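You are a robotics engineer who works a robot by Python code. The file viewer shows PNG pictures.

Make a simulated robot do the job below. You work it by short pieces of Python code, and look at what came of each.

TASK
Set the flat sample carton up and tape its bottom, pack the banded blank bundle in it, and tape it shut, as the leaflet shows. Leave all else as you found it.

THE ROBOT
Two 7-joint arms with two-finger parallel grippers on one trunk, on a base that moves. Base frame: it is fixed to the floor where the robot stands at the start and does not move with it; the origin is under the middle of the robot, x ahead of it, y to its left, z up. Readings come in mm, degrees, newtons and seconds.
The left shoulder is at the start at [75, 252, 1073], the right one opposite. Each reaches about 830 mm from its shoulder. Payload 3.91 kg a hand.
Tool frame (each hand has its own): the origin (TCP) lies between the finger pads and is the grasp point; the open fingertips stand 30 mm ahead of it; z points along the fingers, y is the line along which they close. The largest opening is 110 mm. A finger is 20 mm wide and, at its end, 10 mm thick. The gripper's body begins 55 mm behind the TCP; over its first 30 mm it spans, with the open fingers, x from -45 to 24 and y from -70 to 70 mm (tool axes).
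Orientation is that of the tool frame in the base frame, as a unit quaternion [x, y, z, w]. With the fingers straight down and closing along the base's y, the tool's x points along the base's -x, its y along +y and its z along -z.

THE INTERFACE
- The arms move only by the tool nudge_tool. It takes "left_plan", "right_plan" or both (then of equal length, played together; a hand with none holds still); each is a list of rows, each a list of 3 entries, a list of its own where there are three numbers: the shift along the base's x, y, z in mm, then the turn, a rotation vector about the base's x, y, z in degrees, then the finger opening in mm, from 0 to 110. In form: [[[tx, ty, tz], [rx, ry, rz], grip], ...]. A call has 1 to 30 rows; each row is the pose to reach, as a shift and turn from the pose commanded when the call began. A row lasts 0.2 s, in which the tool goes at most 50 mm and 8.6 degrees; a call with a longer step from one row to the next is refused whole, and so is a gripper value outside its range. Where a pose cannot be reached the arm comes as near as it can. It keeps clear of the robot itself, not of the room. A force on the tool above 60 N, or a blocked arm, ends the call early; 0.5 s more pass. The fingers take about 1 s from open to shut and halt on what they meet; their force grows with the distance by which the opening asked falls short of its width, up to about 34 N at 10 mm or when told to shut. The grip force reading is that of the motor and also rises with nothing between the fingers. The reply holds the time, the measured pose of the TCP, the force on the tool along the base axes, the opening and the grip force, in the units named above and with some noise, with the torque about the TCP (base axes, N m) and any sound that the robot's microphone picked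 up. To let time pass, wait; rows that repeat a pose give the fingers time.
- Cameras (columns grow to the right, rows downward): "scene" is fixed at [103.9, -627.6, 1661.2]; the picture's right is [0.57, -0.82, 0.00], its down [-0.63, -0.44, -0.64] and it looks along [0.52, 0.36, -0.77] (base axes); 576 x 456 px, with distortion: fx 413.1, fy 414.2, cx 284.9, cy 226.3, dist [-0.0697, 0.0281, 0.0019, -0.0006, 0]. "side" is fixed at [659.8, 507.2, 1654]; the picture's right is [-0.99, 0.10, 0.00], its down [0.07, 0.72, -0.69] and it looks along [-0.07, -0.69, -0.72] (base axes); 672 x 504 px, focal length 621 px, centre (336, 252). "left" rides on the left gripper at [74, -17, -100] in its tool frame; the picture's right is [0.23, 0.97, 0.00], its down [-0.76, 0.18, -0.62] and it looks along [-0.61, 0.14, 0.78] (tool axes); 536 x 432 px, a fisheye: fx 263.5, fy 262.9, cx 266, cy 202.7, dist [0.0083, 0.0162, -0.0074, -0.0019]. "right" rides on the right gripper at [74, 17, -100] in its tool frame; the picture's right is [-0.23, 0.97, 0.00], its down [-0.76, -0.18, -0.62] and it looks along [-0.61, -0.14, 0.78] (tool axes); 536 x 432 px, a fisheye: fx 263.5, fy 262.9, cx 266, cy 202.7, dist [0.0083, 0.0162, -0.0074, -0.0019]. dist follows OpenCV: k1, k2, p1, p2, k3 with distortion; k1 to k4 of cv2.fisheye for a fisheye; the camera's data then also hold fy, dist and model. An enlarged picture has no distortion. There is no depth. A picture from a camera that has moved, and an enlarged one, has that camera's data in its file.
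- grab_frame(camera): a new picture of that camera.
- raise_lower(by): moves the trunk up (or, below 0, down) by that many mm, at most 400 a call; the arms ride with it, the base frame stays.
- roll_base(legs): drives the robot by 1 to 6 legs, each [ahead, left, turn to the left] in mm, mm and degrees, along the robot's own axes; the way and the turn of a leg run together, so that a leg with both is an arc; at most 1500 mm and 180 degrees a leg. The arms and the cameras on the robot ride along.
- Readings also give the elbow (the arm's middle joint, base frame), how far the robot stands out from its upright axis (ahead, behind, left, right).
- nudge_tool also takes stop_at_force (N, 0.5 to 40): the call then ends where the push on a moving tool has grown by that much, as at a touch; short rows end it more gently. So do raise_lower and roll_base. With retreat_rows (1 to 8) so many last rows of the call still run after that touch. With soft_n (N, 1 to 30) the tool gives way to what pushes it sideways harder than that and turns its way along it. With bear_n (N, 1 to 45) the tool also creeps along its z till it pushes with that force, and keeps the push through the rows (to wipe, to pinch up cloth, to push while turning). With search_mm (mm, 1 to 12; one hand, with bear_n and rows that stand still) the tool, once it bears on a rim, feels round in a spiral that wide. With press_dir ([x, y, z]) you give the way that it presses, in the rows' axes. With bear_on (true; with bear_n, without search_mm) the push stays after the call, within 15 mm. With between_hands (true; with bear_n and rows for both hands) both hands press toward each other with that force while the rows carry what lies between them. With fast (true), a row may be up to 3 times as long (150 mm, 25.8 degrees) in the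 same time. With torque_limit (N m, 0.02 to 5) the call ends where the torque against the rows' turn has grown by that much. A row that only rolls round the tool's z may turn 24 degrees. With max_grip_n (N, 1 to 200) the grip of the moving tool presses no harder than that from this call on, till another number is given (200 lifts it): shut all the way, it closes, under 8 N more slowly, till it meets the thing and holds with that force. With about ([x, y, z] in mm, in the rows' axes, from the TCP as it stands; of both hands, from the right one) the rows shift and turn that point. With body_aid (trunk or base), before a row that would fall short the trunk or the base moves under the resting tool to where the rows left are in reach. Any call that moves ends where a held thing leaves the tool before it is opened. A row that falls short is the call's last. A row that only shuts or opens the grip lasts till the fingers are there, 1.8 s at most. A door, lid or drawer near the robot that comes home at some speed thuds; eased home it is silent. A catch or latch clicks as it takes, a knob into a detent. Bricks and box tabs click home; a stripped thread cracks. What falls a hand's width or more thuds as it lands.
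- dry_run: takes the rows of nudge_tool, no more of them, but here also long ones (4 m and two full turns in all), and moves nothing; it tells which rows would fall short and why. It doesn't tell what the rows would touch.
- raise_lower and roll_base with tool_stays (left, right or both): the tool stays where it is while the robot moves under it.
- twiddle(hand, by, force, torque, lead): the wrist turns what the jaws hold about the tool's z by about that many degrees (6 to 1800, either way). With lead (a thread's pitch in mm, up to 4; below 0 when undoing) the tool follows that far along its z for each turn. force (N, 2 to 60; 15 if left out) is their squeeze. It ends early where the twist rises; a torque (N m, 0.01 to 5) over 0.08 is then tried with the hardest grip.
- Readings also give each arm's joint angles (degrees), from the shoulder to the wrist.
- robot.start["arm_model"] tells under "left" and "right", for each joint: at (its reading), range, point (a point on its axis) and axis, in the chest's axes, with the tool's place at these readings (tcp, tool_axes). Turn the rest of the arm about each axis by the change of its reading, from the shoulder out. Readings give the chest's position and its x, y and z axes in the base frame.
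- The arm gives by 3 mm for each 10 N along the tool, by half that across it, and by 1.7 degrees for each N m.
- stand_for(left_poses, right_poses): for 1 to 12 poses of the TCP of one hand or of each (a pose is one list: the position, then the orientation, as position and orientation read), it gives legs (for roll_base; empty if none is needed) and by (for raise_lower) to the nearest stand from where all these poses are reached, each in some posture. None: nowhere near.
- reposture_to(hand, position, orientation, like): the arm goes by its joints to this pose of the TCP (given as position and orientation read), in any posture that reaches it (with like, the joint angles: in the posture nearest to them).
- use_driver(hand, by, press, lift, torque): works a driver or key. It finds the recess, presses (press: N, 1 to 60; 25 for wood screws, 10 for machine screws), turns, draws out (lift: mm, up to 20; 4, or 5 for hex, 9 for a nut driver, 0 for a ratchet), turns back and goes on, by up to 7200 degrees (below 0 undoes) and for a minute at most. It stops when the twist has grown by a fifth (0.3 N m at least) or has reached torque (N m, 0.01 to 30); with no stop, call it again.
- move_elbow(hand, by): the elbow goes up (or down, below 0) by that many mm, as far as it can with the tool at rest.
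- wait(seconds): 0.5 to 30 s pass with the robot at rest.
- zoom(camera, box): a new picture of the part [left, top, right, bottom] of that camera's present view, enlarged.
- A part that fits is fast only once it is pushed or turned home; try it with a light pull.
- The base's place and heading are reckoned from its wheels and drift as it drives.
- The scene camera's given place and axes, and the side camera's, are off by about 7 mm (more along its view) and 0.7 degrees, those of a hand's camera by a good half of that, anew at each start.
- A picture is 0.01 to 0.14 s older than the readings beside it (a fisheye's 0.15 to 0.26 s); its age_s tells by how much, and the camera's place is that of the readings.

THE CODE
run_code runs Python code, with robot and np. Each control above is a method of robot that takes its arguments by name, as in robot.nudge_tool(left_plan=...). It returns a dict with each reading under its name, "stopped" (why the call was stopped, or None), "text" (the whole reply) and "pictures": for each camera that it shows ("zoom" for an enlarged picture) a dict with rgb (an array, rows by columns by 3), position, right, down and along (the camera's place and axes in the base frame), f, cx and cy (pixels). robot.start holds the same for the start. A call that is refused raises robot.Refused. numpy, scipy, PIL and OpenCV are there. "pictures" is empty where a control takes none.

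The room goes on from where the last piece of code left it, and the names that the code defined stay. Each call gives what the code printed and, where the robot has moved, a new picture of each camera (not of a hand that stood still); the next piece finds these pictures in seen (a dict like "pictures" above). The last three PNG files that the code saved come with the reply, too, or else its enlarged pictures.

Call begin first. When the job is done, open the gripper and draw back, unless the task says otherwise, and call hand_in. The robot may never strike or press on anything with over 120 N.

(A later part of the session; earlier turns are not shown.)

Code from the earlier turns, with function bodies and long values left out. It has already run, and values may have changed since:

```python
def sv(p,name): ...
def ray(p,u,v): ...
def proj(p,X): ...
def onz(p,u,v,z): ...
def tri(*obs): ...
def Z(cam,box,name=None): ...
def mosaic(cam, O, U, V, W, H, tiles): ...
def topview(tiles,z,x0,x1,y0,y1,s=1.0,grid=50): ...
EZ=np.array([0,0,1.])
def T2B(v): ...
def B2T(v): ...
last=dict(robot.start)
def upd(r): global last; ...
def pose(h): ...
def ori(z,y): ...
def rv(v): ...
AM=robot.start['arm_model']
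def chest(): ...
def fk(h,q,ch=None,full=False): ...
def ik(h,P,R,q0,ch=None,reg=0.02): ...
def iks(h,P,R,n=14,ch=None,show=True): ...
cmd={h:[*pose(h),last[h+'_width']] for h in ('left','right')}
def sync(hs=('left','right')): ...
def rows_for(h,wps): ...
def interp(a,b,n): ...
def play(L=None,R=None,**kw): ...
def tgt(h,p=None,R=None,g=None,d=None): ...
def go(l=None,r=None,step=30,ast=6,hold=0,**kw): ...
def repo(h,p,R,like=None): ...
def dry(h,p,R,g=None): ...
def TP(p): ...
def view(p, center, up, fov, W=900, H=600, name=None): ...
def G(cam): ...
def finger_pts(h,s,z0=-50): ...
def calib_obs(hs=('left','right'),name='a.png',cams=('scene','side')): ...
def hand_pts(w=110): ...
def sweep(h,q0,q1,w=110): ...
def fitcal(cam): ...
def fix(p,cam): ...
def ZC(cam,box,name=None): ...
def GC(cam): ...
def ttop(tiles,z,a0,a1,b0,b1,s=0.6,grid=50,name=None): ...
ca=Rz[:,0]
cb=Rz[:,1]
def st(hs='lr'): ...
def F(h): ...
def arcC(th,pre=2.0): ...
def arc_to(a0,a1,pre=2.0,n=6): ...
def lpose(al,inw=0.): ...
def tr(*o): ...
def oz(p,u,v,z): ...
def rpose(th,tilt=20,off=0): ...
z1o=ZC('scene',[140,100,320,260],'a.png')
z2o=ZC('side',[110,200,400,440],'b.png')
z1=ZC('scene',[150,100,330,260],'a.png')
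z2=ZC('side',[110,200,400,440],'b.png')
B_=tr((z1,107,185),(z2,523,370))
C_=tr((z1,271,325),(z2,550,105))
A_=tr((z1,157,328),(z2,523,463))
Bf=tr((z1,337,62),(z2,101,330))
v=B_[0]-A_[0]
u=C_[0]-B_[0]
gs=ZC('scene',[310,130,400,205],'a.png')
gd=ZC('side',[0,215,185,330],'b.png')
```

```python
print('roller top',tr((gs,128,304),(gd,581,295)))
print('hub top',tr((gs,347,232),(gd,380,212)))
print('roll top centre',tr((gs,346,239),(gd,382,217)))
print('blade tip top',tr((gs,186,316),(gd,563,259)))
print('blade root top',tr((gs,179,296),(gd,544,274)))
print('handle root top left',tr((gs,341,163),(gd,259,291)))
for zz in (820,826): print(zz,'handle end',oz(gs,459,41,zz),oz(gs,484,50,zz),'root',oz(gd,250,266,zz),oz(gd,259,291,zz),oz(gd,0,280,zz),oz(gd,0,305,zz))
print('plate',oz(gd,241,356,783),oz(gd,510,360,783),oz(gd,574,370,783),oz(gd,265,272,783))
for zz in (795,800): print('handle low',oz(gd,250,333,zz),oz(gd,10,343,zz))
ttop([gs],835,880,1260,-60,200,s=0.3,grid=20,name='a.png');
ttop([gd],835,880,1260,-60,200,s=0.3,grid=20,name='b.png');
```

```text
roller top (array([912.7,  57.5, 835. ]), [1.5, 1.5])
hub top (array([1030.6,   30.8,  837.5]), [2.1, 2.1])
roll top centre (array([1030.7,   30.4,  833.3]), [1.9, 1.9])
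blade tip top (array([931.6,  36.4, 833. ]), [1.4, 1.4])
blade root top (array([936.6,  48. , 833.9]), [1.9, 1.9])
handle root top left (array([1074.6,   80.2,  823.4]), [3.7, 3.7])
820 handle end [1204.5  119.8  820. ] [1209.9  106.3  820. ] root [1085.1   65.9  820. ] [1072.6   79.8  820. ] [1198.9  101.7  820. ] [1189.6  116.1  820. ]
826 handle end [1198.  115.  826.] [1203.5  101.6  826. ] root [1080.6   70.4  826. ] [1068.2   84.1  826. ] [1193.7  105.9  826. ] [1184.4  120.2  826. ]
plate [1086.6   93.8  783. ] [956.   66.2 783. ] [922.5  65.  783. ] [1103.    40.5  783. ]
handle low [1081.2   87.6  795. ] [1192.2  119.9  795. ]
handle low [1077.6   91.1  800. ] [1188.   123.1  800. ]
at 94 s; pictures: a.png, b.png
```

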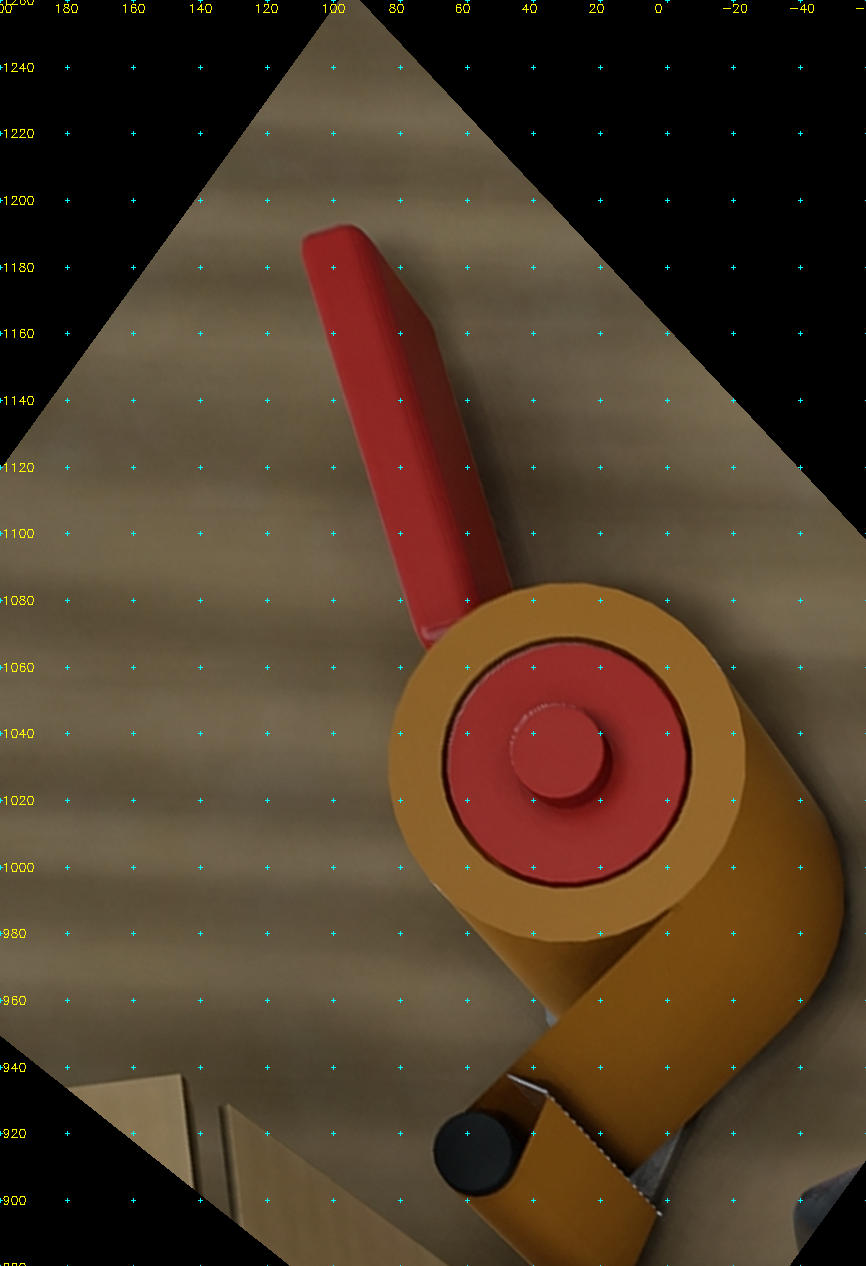

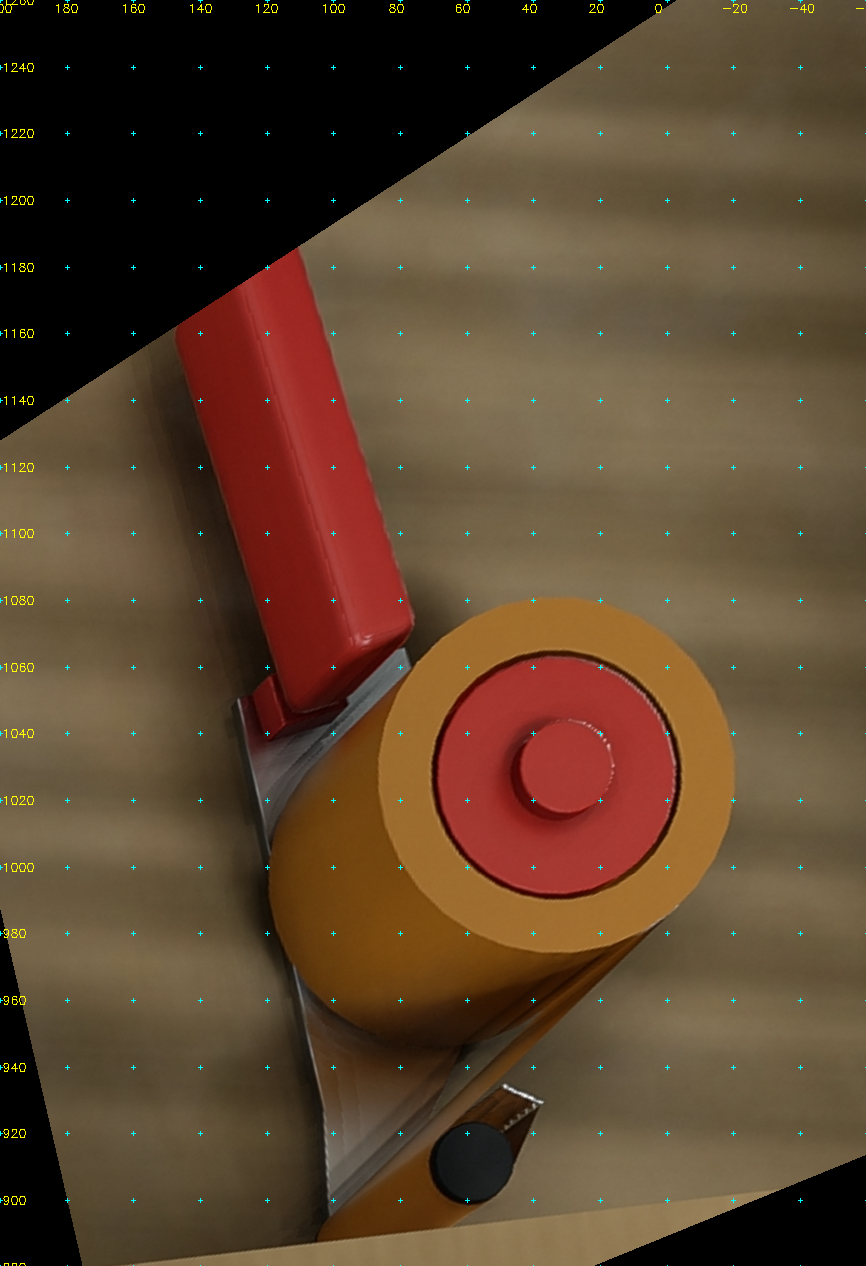

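```python
def simpath(h,wps,q0=None,ch=None,every=1,show=True):
    q=np.array(last[h+'_joint angles'] if q0 is None else q0,float);rg=np.array(AM[h]['range']);out=[]
    for k,w in enumerate(wps):
        # gentle pull away from the limits
        qq=q+0.15*(np.clip(q,rg[:,0]+30,rg[:,1]-30)-q)
        q,e=ik(h,w[0],w[1],qq,ch,reg=0.05);out.append(q)
        if show and (k%every==0 or k==len(wps)-1 or e>2): print(k,'e%.0f'%e,'m%.0f'%np.minimum(q-rg[:,0],rg[:,1]-q).min(),q.round().astype(int).tolist(),'el',fk(h,q,ch,True)[2][3].round())
    return out
def chain(h,keys,n=5):
    W=[];a=cmd[h]
    for k in keys: W+=interp(a,k,n);a=k
    return W
up=20
for sg in (1,-1):
  for h,b0,b1 in (('right',-5,-119),('left',231,119)):
    print(h,sg)
    Ra=ori([np.cos(np.radians(up)),0,np.sin(np.radians(up))],[0,sg,0]); Rb=rv([0,90,0])@Ra
    mid=(np.array([560,b0+(-130 if h=='right' else 130),950.]),rv([0,55,0])@Ra,56)
    keys=[mid,(np.array([510,b0,850.]),Ra,56),(np.array([585,b0,868.]),Ra,56),(np.array([620,(b0+b1)/2,1000.]),rv([0,45,0])@Ra,0),(np.array([683,b1,1035.]),Rb,0)]
    simpath(h,chain(h,keys,4),every=4)
```

```text
right 1
0 e0 m28 [45, 56, -36, 116, 73, -76, -32] el [ 335. -462. 1072.]
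4 e0 m9 [-4, 21, -35, 135, -40, -57, 48] el [ 141. -297.  923.]
8 e0 m37 [10, 14, -61, 88, -116, -69, 117] el [ 206. -253.  904.]
12 e0 m39 [12, 16, -53, 103, -93, -54, 97] el [ 221. -264.  906.]
16 e0 m12 [32, 16, -38, 132, -10, -95, 39] el [ 338. -273.  932.]
19 e0 m0 [61, 24, -38, 111, 39, -115, 47] el [ 458. -317. 1039.]
left 1
0 e0 m50 [20, 53, -22, 93, 114, -47, -76] el [ 274.  567. 1028.]
4 e0 m5 [-19, 4, 3, 139, 2, -37, 3] el [ 67. 335. 937.]
8 e0 m15 [-17, -8, -5, 97, -3, 43, -7] el [ 79. 261. 934.]
12 e0 m11 [-12, -12, -7, 110, -3, 14, -11] el [103. 238. 928.]
16 e0 m0 [13, -23, -19, 131, -30, -79, -1] el [241. 170. 930.]
19 e20 m0 [44, -23, -14, 106, -23, -115, 8] el [394. 170. 983.]
right -1
0 e0 m23 [59, 51, -50, 116, 65, -92, -65] el [ 384. -443. 1087.]
4 e0 m9 [50, 45, -93, 135, -35, -91, -89] el [ 361. -410. 1023.]
8 e0 m14 [41, 18, -104, 88, -83, -101, -68] el [ 354. -274.  940.]
12 e0 m25 [47, 25, -96, 103, -68, -90, -77] el [ 380. -312.  967.]
16 e0 m12 [62, 36, -70, 132, 7, -96, -105] el [ 432. -373. 1052.]
19 e0 m12 [74, 34, -55, 111, 53, -103, -121] el [ 470. -366. 1103.]
left -1
0 e0 m49 [35, 53, -31, 92, 96, -66, -100] el [ 324.  565. 1044.]
4 e0 m5 [6, 61, -44, 139, -38, -63, -94] el [ 220.  591. 1054.]
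8 e0 m39 [11, 33, -64, 97, -107, -76, -58] el [224. 469. 939.]
12 e0 m34 [17, 34, -59, 110, -85, -63, -76] el [253. 475. 944.]
16 e0 m13 [40, 20, -49, 131, -9, -99, -130] el [382. 401. 955.]
19 e0 m0 [68, 13, -49, 104, 37, -115, -121] el [ 500.  356. 1055.]
at 94 s; pictures: none, as the robot has not moved
```

```python
up=28
def wdir(th): t=np.radians(th); return -np.cos(t)*cb+np.sin(t)*EZ
def pinchR(th,up=up):
    w=wdir(th);u=np.radians(up);z=np.cos(u)*ca+np.sin(u)*w
    return ori(z,-np.cross(w,ca))
Af=np.array([548.3,217,782.]);Df=Af-238*cb
def pinch(h,th,depth=14,g=56):
    return ((Af if h=='left' else Df)+86*wdir(th)+ca*depth,pinchR(th),g)
print(pinchR(100))
go(l=dict(p=[620,400,880]))
Ra=pinchR(100)
keysL=[(np.array([560,380,900.]),rv([0,45,0])@pinchR(90),56),pinch('left',100,-55)]
keysR=[(np.array([560,-170,930.]),rv([0,55,0])@pinchR(90),56),pinch('right',100,-55)]
simpath('left',chain('left',keysL,4),every=2);simpath('right',chain('right',keysR,4),every=2)
go(l=dict(p=keysL[0][0],R=keysL[0][1]),r=dict(p=keysR[0][0],R=keysR[0][1])); st()
go(l=dict(p=keysL[1][0],R=keysL[1][1]),r=dict(p=keysR[1][0],R=keysR[1][1]),hold=2); st()
```

```text
[[-0.48  0.11  0.87]
 [ 0.1  -0.98  0.18]
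 [ 0.87  0.17  0.46]]
0 e0 m42 [22, 63, -23, 102, 96, -61, -98] el [ 275.  600. 1077.]
2 e0 m10 [2, 61, -22, 134, 4, -59, -91] el [ 216.  595. 1060.]
4 e0 m19 [-7, 47, -36, 125, -71, -57, -81] el [ 161.  542. 1001.]
6 e0 m38 [-1, 32, -50, 106, -107, -72, -58] el [165. 466. 943.]
7 e0 m32 [3, 24, -55, 94, -119, -83, -50] el [179. 421. 921.]
0 e0 m26 [57, 54, -49, 118, 63, -88, -65] el [ 371. -452. 1088.]
2 e0 m5 [48, 59, -67, 139, 8, -79, -80] el [ 327. -469. 1078.]
4 e0 m12 [35, 53, -82, 132, -51, -72, -84] el [ 296. -444. 1025.]
6 e0 m35 [33, 35, -91, 106, -89, -80, -75] el [ 307. -360.  957.]
7 e0 m28 [34, 25, -94, 89, -102, -87, -71] el [ 318. -309.  936.]
l p [558.  377.8 900.5] z [ 0.95  0.1  -0.29] y [ 0.08 -0.99 -0.08] w 56.0 gf 0.0 F [-0.2 -0.2 -0.1] T [ 0.02 -0.03  0.01] q [0, 62, -40, 130, -48, -61, -86]
r p [ 559.7 -168.9  928.2] z [ 0.89  0.1  -0.45] y [ 0.07 -0.99 -0.09] w 55.9 gf 0.2 F [ 0.3 -1.1  1. ] T [-0.02 -0.02  0.01] q [41, 62, -76, 139, -25, -68, -88]
l p [489.9 222.  868.1] z [0.87 0.18 0.46] y [ 0.11 -0.98  0.18] w 56.0 gf 0.0 F [ 0.  -0.6 -0.7] T [0.02 0.01 0.01] q [4, 24, -57, 94, -118, -84, -50]
r p [519.4 -11.  865.4] z [0.87 0.19 0.46] y [ 0.12 -0.98  0.17] w 55.9 gf 0.0 F [-0.1 -0.8  0.7] T [ 0.01 -0.03  0.02] q [32, 25, -92, 89, -104, -86, -70]
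at 103 s; pictures: scene, right, left, side
```

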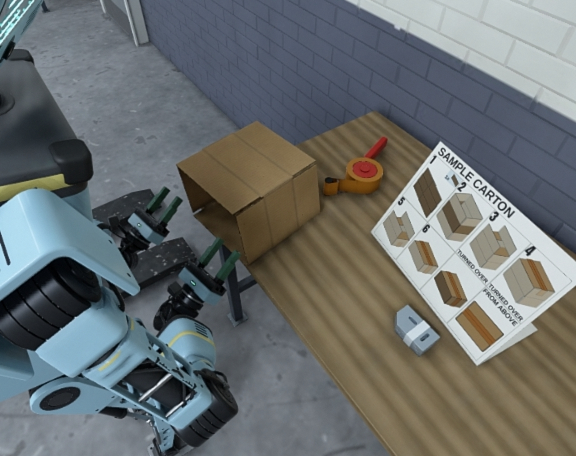

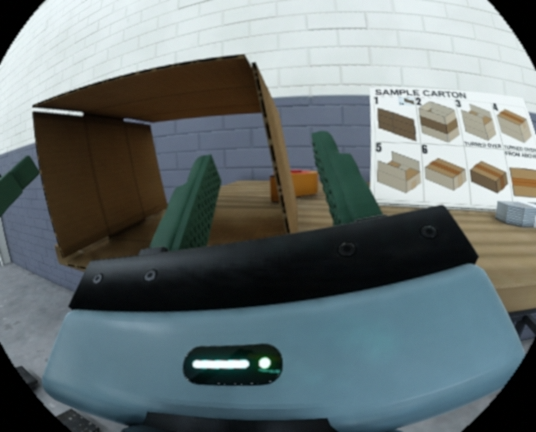

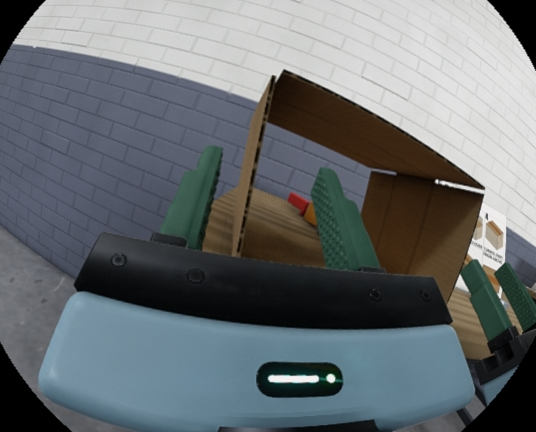

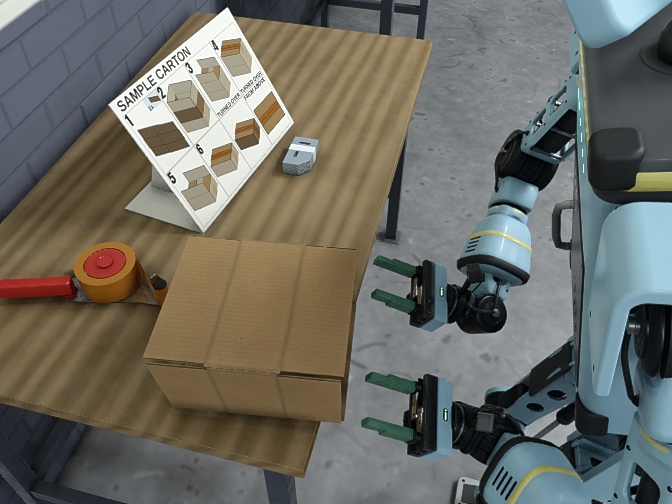

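```python
P=pinch('left',100);Q=pinch('right',100)
go(l=dict(p=P[0],g=30),r=dict(p=Q[0],g=30),step=12,hold=1)
go(l=dict(g=0),r=dict(g=0),hold=3); st()
def shear(ths): return play([pinch('left',t,g=0) for t in ths],[pinch('right',t,g=0) for t in ths])
shear(list(np.linspace(100,68,12)[1:])+[68]*3); st()
shear(list(np.linspace(68,90,8)[1:])+[90]*2); st()
go(l=dict(g=50),r=dict(g=50),hold=4)
z1=ZC('scene',[150,100,330,260],'a.png'); z2=ZC('side',[110,200,400,440],'b.png')
```

```text
l p [557.  235.6 866.9] z [0.87 0.2  0.46] y [ 0.13 -0.98  0.18] w 2.6 gf 34.1 F [-0.6  3.2  0. ] T [0.01 0.01 0.25] q [10, 22, -53, 89, -114, -80, -48]
r p [589.7  -4.4 867.2] z [0.87 0.18 0.46] y [ 0.11 -0.98  0.17] w 2.7 gf 34.1 F [ 0.8 -3.6  1.6] T [-0.02 -0.05 -0.24] q [38, 21, -89, 81, -99, -81, -65]
l p [565.1 187.5 862.3] z [ 0.9  -0.06  0.44] y [ 0.12 -0.92 -0.37] w 2.6 gf 34.2 F [0.4 2.8 0.1] T [-0.01 -0.17  0.25] q [12, 24, -56, 89, -119, -69, -75]
r p [595.8 -51.7 861.4] z [ 0.9  -0.08  0.43] y [ 0.09 -0.92 -0.38] w 2.7 gf 34.3 F [ 0.7 -5.   2. ] T [ 0.02  0.05 -0.2 ] q [34, 20, -82, 81, -94, -89, -38]
l p [561.1 219.8 868.5] z [0.88 0.11 0.47] y [ 0.13 -0.99 -0.  ] w 2.8 gf 33.4 F [-0.6  3.8  0.4] T [-0.04  0.04  0.36] q [12, 23, -55, 89, -116, -77, -57]
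r p [591.7 -19.9 868.5] z [0.88 0.09 0.47] y [ 0.1  -0.99 -0.  ] w 2.7 gf 33.9 F [ 0.2 -4.6  3.5] T [ 0.04 -0.1  -0.35] q [36, 21, -86, 81, -98, -84, -57]
at 113 s; pictures: scene, right, left, side, a.png, b.png
```

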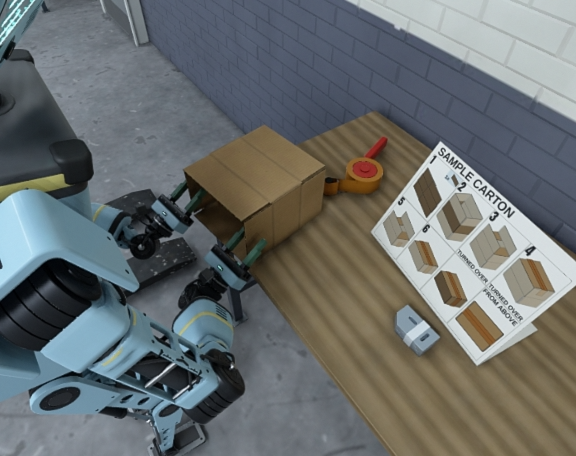

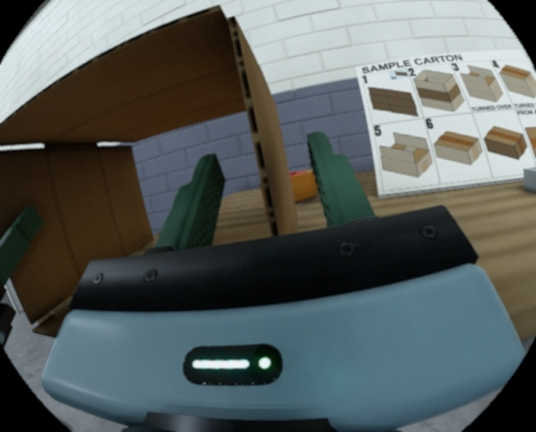

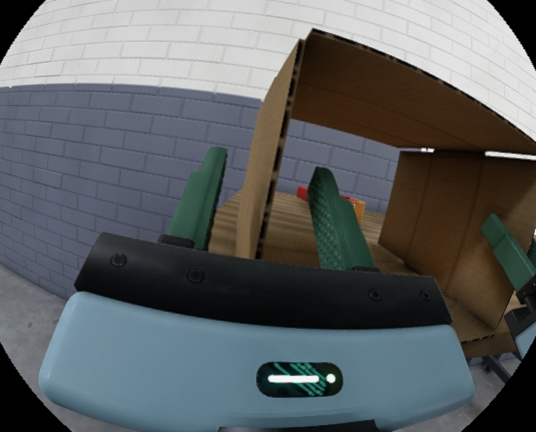

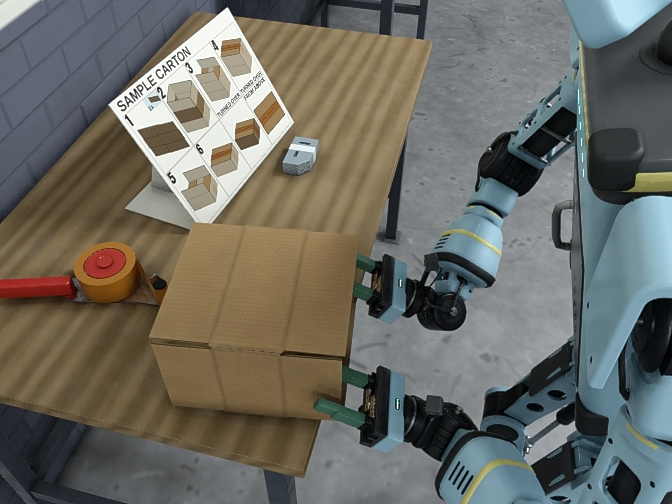

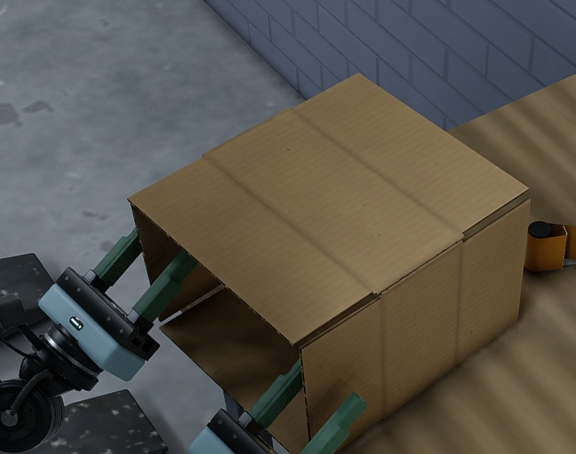

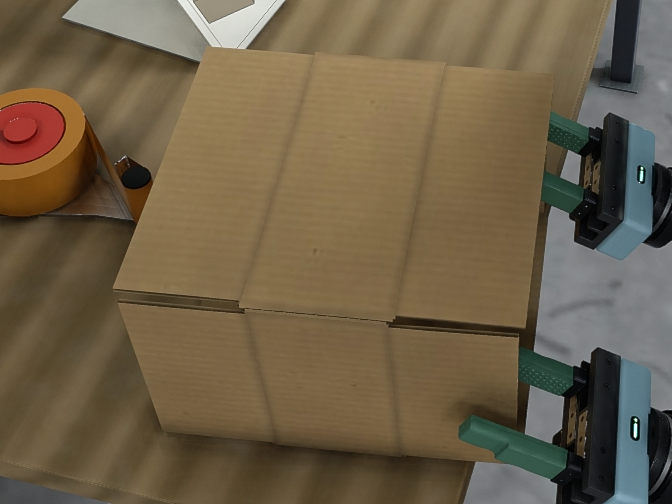

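```python
B_=tr((z1,127,199),(z2,526,327));C_=tr((z1,295,344),(z2,553,74));A_=tr((z1,158,328),(z2,523,461));Bf=tr((z1,358,73),(z2,113,289));Cf=tr((z1,529,189),(z2,208,46))
print(A_,B_,C_,Bf,Cf,sep='\n')
v=B_[0]-A_[0];u=C_[0]-B_[0];print(np.degrees(np.arccos(v@u/np.linalg.norm(v)/np.linalg.norm(u))),np.linalg.norm(v),np.linalg.norm(u),np.linalg.norm(Bf[0]-B_[0]))
w1=tr((z1,202,156),(z2,392,320));w2=tr((z1,377,294),(z2,445,62));w3=tr((z1,465,238),(z2,315,52));print(w1,w2,w3,np.linalg.norm(w1[0]-w2[0]),np.linalg.norm(w3[0]-w2[0]))
print(tr((z1,302,349),(z2,553,74)))
```

```text
(array([549.2, 212.8, 783.8]), [0.3, 0.3])
(array([550.3, 213.8, 956.8]), [0.3, 0.3])
(array([579. , -17.5, 956.5]), [0.5, 0.5])
(array([821. , 244.6, 956.4]), [0.7, 0.7])
(array([847.4,  12.6, 957. ]), [1.5, 1.5])
90.35754604629915 173.0063871653298 233.07395821927426 272.446857203382
(array([634.9, 227.2, 955.5]), [1.0, 1.0]) (array([662.9, -11.7, 956.6]), [0.9, 0.9]) (array([764.3,  -1.3, 955. ]), [0.7, 0.7]) 240.53777250153456 101.94449470177385
(array([581. , -22.2, 952.4]), [1.8, 1.8])
at 113 s; pictures: none, as the robot has not moved
```

```python
Gc=(pinch('left',90)[0]+pinch('right',90)[0])/2; Gc[2]=869; print(Gc)
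R0=pinchR(90)
def two(Gp,Rc,g=0,half=120.6):
    # Rc: rotation applied to the carton from its lying pose
    return (Gp+Rc@cb*half,Rc@R0,g),(Gp-Rc@cb*half,Rc@R0,g)
def standpath(t):
    rho=90*t;Rc=rv([0,0,-6.7*t])@rv(cb*rho)
    r=np.radians(rho)
    zz=780+258*np.sin(r)+89*np.cos(r)+14
    return two(np.array([Gc[0]+(690-Gc[0])*t**1.5,Gc[1]+(0-Gc[1])*t,zz]),Rc)
WP=[standpath(t) for t in np.linspace(0,1,25)]
simpath('left',[w[0] for w in WP],every=6);simpath('right',[w[1] for w in WP],every=6);
```

```text
[576.09 100.45 869.  ]
0 e0 m40 [11, 25, -54, 93, -115, -75, -59] el [225. 425. 919.]
6 e0 m19 [8, 24, -48, 125, -77, -60, -101] el [211. 426. 920.]
12 e0 m7 [22, 14, -44, 137, -37, -82, -138] el [290. 366. 911.]
18 e0 m7 [39, -1, -34, 129, -17, -108, -152] el [383. 286. 941.]
24 e4 m0 [45, -23, -15, 108, -24, -115, -172] el [400. 170. 987.]
0 e0 m32 [37, 23, -87, 86, -98, -83, -59] el [ 338. -297.  940.]
6 e0 m22 [39, 35, -79, 122, -64, -75, -90] el [ 342. -361.  973.]
12 e0 m7 [50, 36, -67, 137, -20, -87, -112] el [ 388. -372. 1009.]
18 e0 m11 [60, 34, -52, 133, 18, -100, -120] el [ 434. -365. 1047.]
24 e0 m9 [68, 32, -48, 115, 42, -106, -125] el [ 462. -356. 1076.]
at 113 s; pictures: none, as the robot has not moved
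```

```python
a,b=two(Gc,np.eye(3),50)
go(l=dict(p=a[0],R=a[1]),r=dict(p=b[0],R=b[1]),hold=1)
go(l=dict(g=0),r=dict(g=0),hold=3); st()
go(l=dict(d=[0,0,14]),r=dict(d=[0,0,14]),step=5)
play([w[0] for w in WP[:13]]+[WP[12][0]]*2,[w[1] for w in WP[:13]]+[WP[12][1]]*2); st()
```

```text
l p [559.9 218.8 869.6] z [0.88 0.11 0.47] y [ 0.12 -0.99  0.  ] w 2.4 gf 34.1 F [0.3 3.4 0.4] T [-0.05  0.    0.2 ] q [11, 23, -55, 89, -116, -77, -57]
r p [592.6 -19.8 867.8] z [0.88 0.1  0.46] y [ 0.11 -0.99  0.  ] w 2.6 gf 33.9 F [ 0.1 -2.4  0.8] T [ 0.03  0.01 -0.26] q [36, 21, -87, 82, -98, -84, -57]
l p [ 609.3  168.6 1040.3] z [ 0.95  0.06 -0.29] y [ 0.06 -1.   -0.01] w 2.4 gf 33.7 F [-0.7  2.1 -1.1] T [ 0.11 -0.02  0.17] q [20, 11, -42, 137, -39, -80, -141]
r p [ 625.3  -71.1 1037.7] z [ 0.95  0.05 -0.3 ] y [ 0.05 -1.    0.  ] w 2.6 gf 34.0 F [-0.4 -2.2 -0.4] T [-0.13  0.15 -0.14] q [49, 36, -65, 137, -20, -87, -113]
at 119 s; pictures: scene, right, left, side
```

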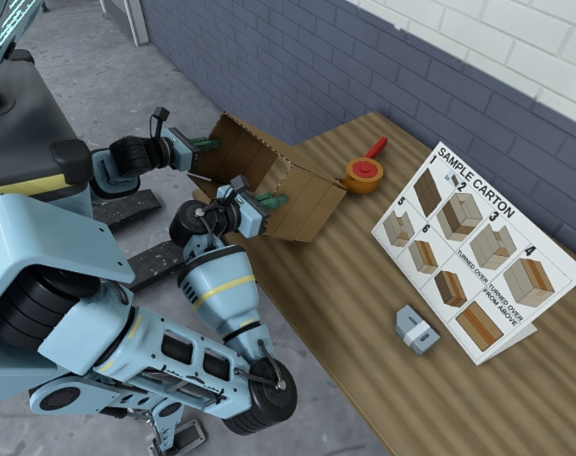

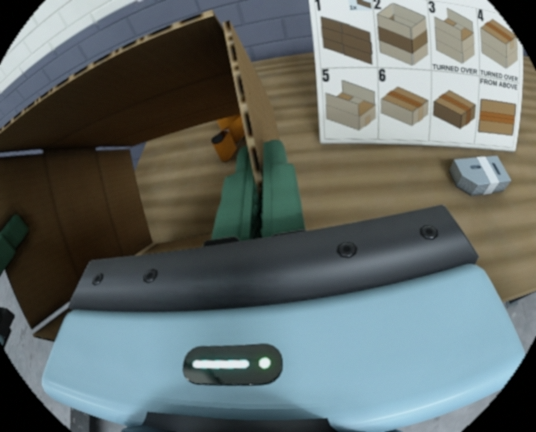

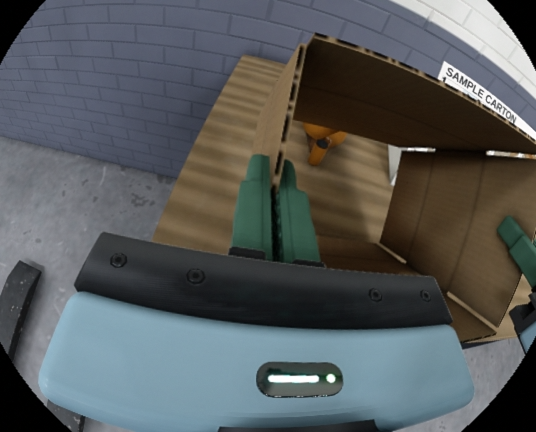

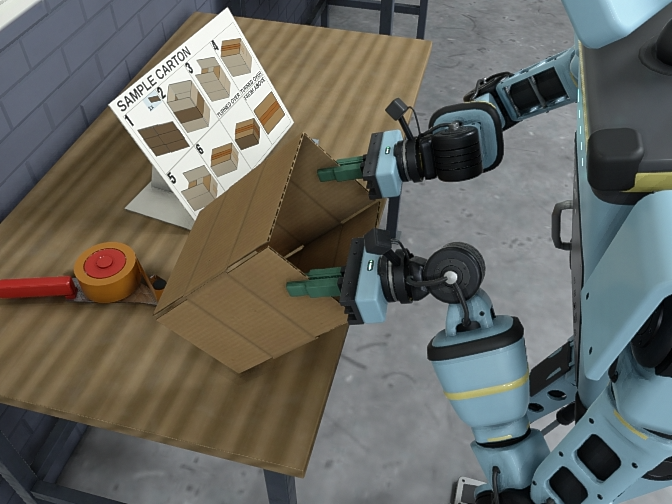

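```python
print(B2T(last['left_elbow']))
upd(robot.move_elbow(hand='left',by=150)); st('l'); print(B2T(last['left_elbow']))
simpath('left',[w[0] for w in WP[13:]],every=4)
```

```text
[275.32 354.61 906.4 ]
l p [ 608.   171.4 1038.1] z [ 0.95  0.06 -0.29] y [ 0.06 -1.   -0.01] w 2.4 gf 34.4 F [ 0.2  0.5 -1. ] T [0.07 0.   0.11] q [65, 33, -86, 137, -20, -106, -97]
[ 456.46  459.24 1052.9 ]
0 e0 m7 [66, 32, -81, 137, -13, -106, -99] el [ 461.  459. 1056.]
4 e0 m7 [70, 28, -69, 132, 12, -108, -104] el [ 485.  435. 1072.]
8 e0 m7 [74, 23, -62, 120, 30, -108, -108] el [ 504.  411. 1089.]
11 e0 m9 [77, 20, -61, 108, 41, -106, -112] el [ 516.  392. 1100.]
at 121 s; pictures: scene, side
```

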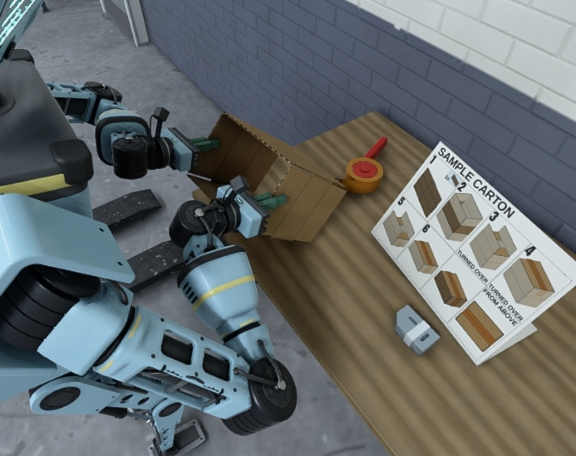

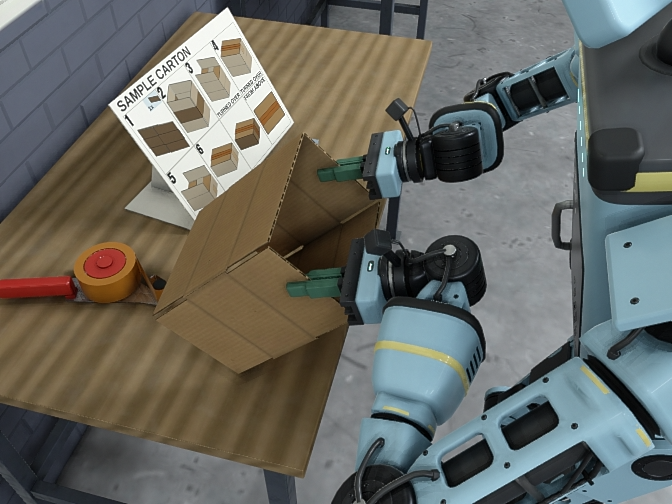

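```python
ok=play([w[0] for w in WP[13:]]+[WP[-1][0]]*2,[w[1] for w in WP[13:]]+[WP[-1][1]]*2); st()
if ok:
    go(l=dict(d=[0,0,-17]),r=dict(d=[0,0,-17]),step=2,stop_at_force=3); upd(robot.wait(seconds=0.6)); st()
```

```text
l p [ 688.2  119.5 1052.1] z [ 0.47  0.01 -0.88] y [ 0.01 -1.   -0.01] w 2.4 gf 34.2 F [-0.6  4.  -0.3] T [ 0.3  -0.04  0.03] q [78, 20, -62, 108, 42, -106, -111]
r p [ 692.3 -121.8 1050.7] z [ 0.47 -0.   -0.88] y [ 0.   -1.    0.01] w 2.6 gf 34.1 F [-0.2 -4.7 -0.7] T [-0.32  0.11  0.02] q [67, 31, -47, 115, 41, -106, -126]
l p [ 687.8  120.6 1043.5] z [ 0.47  0.01 -0.88] y [ 0.01 -1.   -0.01] w 2.4 gf 33.7 F [-0.5  4.3  0.6] T [0.25 0.02 0.03] q [80, 22, -66, 108, 44, -103, -108]
r p [ 691.7 -120.7 1043.2] z [ 0.47 -0.01 -0.88] y [ 0.   -1.    0.01] w 2.6 gf 34.0 F [ 0.  -3.8 -0.3] T [-0.26 -0.06  0.04] q [69, 33, -51, 115, 43, -103, -124]
at 127 s; pictures: scene, right, left, side
```

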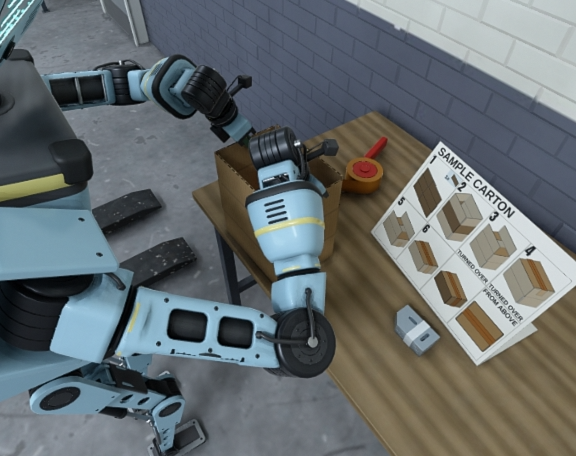

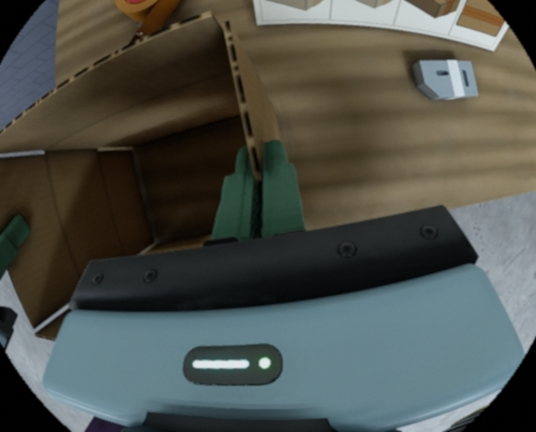

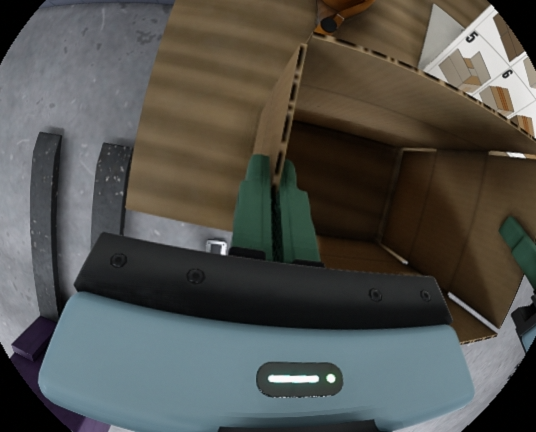

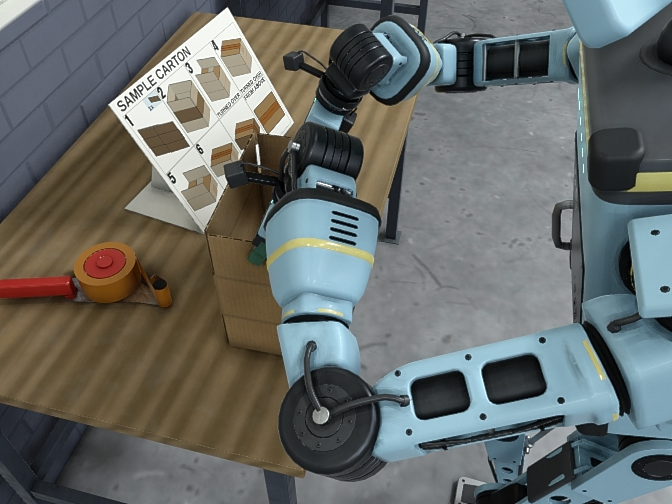

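```python
for i in range(4):
    go(l=dict(d=[0,0,-2]),r=dict(d=[0,0,-2]),hold=3); print(pose('left')[0],F('left'),F('right'))
    if F('left')[2]+F('right')[2]>3: break
go(l=dict(g=40),r=dict(g=40),hold=3)
zt=cmd['left'][1][:,2]
go(l=dict(d=-zt*70),r=dict(d=-zt*70),step=15)
go(l=dict(d=[0,150,0]),r=dict(d=[0,-150,0]),hold=1); st()
z1=ZC('scene',[190,110,370,300],'a.png'); z2=ZC('side',[160,120,400,380],'b.png')
```

```text
[ 688.6   119.82 1043.5 ] [-0.7  3.2  4.6] [ 0.4 -5.8  1.7]
l p [ 654.8  268.4 1103.5] z [ 0.46  0.   -0.89] y [ 0. -1.  0.] w 39.7 gf 0.0 F [-1.  -0.2  0.1] T [0.01 0.   0.01] q [92, 51, -69, 125, 64, -95, -111]
r p [ 658.6 -271.5 1101.5] z [ 0.47 -0.   -0.89] y [-0. -1.  0.] w 39.8 gf 0.0 F [ 0.  -0.3  0.7] T [0.01 0.03 0.  ] q [77, 64, -52, 121, 66, -90, -131]
at 132 s; pictures: scene, right, left, side, a.png, b.png
```

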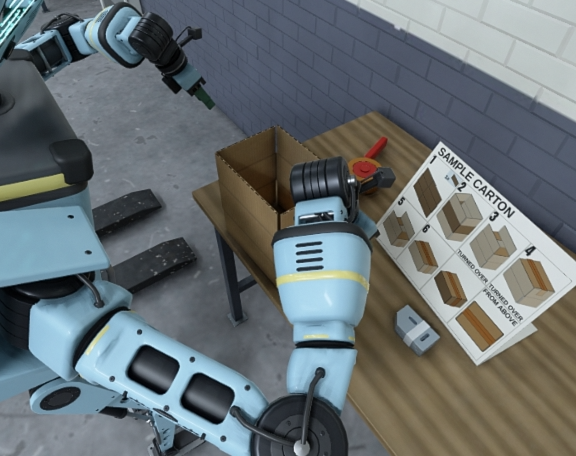

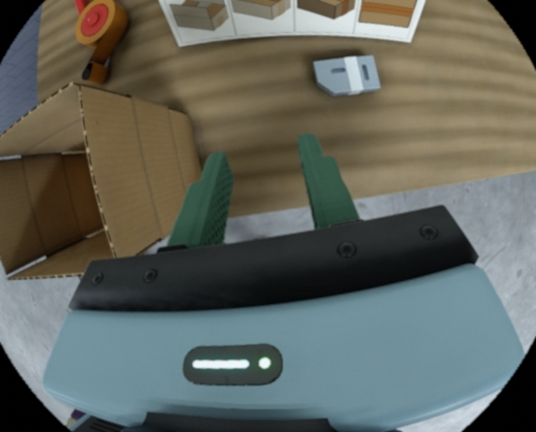

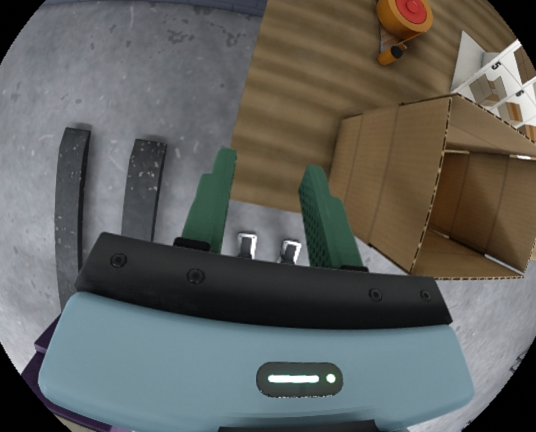

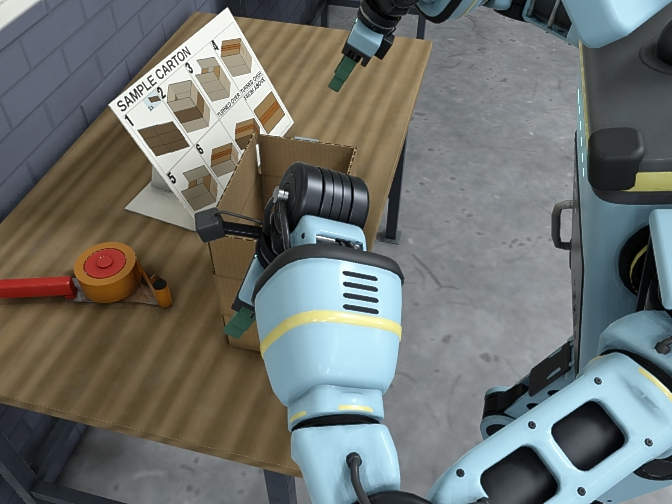

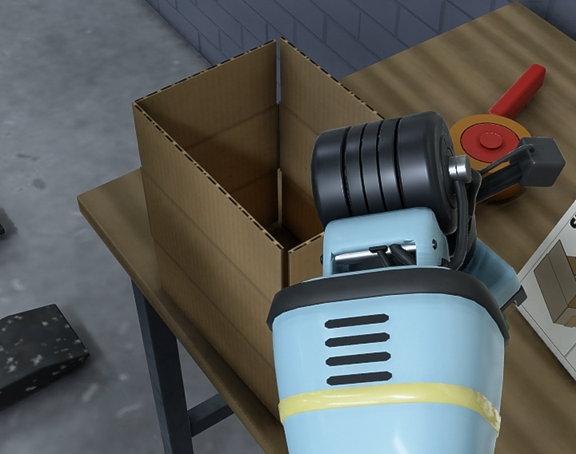

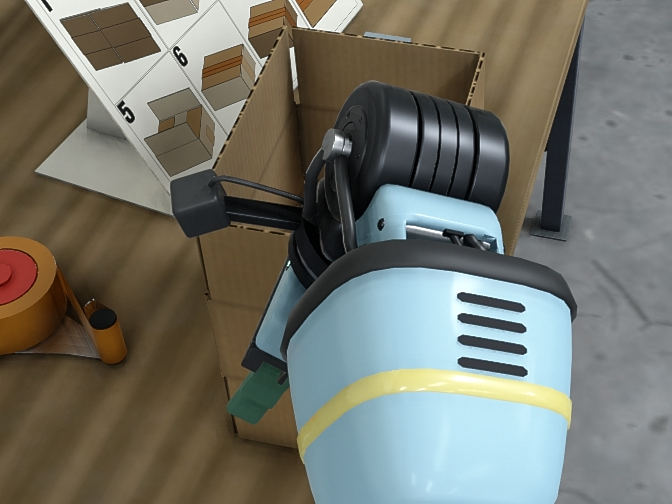

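```python
def inw(h,pitch):
    s=1 if h=='left' else -1;p=np.radians(pitch)
    return ori([0,-s*np.cos(p),-np.sin(p)],[s,0,0])
go(l=dict(p=[690,260,1040],R=inw('left',35),g=30),r=dict(p=[690,-240,1040],R=inw('right',35),g=30),hold=2); st()
z1=ZC('scene',[190,110,370,300],'a.png'); z2=ZC('side',[160,120,400,380],'b.png')
ttop([z1],1052,570,820,-160,160,s=0.4,grid=20,name='a.png');ttop([z2],1052,570,820,-160,160,s=0.4,grid=20,name='b.png');
```

```text
l p [ 689.5  258.3 1039.5] z [ 0.01 -0.82 -0.57] y [1.   0.01 0.  ] w 29.3 gf 0.1 F [ 0.8 -0.1 -0.4] T [ 0.01 -0.04  0.01] q [67, 52, -52, 92, 116, -69, -63]
r p [ 689.6 -240.2 1039.2] z [ 0.01  0.82 -0.57] y [-1.    0.01  0.  ] w 29.3 gf 0.0 F [-0.3 -0.3 -0.2] T [-0.01  0.02  0.02] q [62, 53, -40, 82, 116, -83, -72]
at 137 s; pictures: scene, right, left, side, a.png, b.png
```

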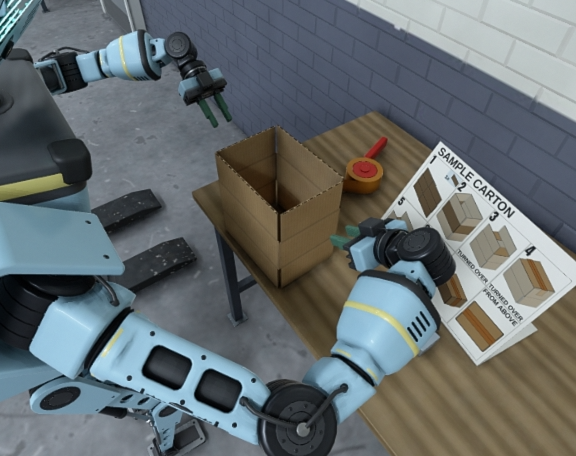

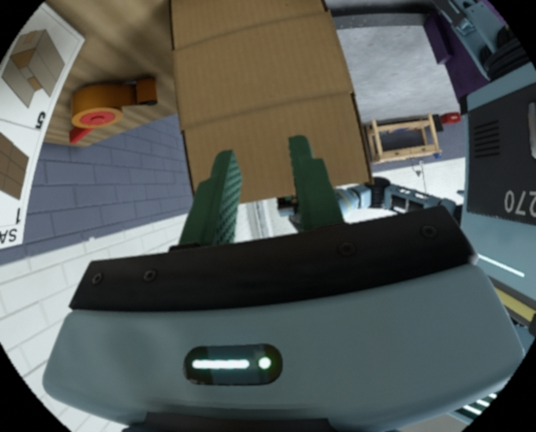

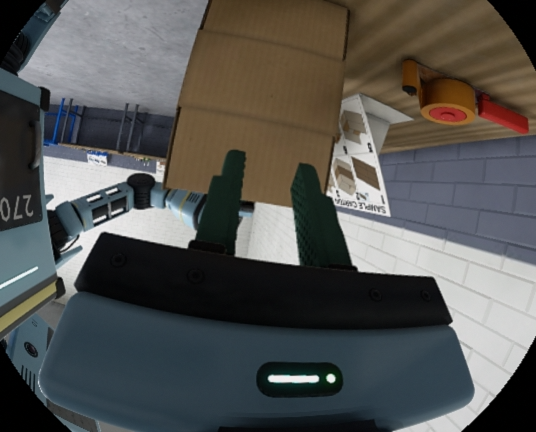

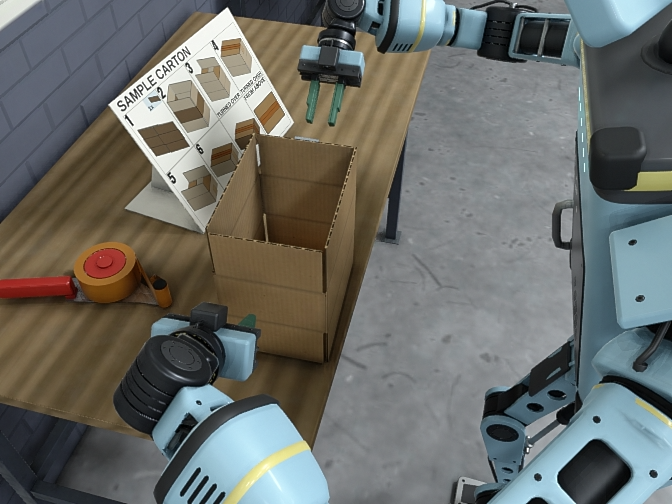

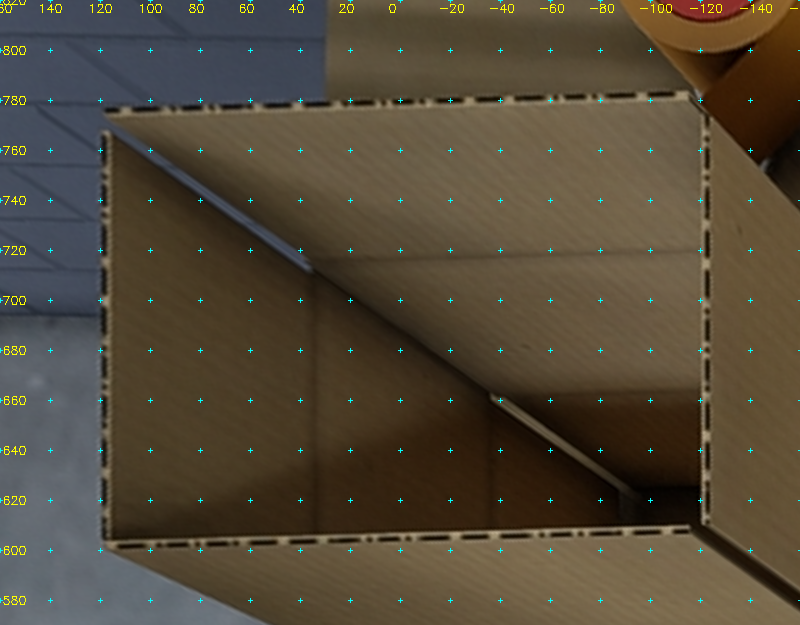

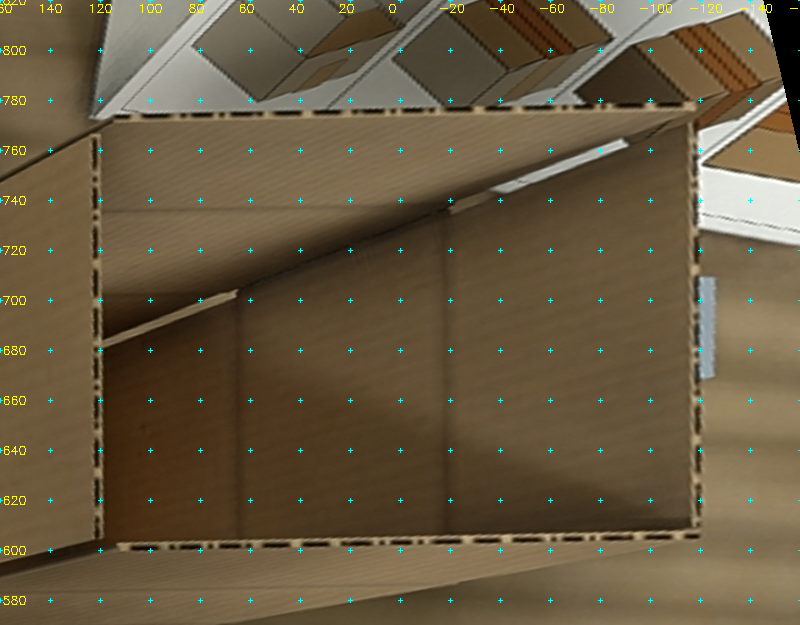

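```python
BOX=dict(a=690.5,b=-0.5,z=967.)
def minor(h,f,r=68,off=0,g=30):
    s=1 if h=='left' else -1;pitch=35+30*min(max(f,0),125)/118;R=inw(h,pitch);t=np.radians(f)
    hp=np.array([BOX['a'],BOX['b']+s*120,BOX['z']])
    E=hp+r*np.array([0,-s*np.sin(t),np.cos(t)])+(2+off+10*abs(np.sin(np.radians(f-pitch))))*np.array([0,s*np.cos(t),np.sin(t)])
    return (E-30*R[:,2],R,g)
a,b=minor('left',0,off=8),minor('right',0,off=8)
go(l=dict(p=a[0],R=a[1]),r=dict(p=b[0],R=b[1]),step=15,hold=2)
def minors(f0,f1,n=8,hold=3,**k):
    fs=list(np.linspace(f0,f1,n+1))+[f1]*hold
    ok=play([minor('left',f,**k) for f in fs],[minor('right',f,**k) for f in fs]); print(f1,F('left'),F('right'),last['stopped']); return ok
minors(0,20,6);minors(20,40,6);minors(40,60,6)
```

```text
20 [ 0.3  3.7 -0.6] [ 0.4 -4.4 -0.7] None
40 [0.7 3.6 1.2] [ 0.6 -3.6  1.1] None
60 [-0.3  3.5  2.1] [ 0.7 -3.9  2.7] None
at 145 s; pictures: scene, right, left, side
```

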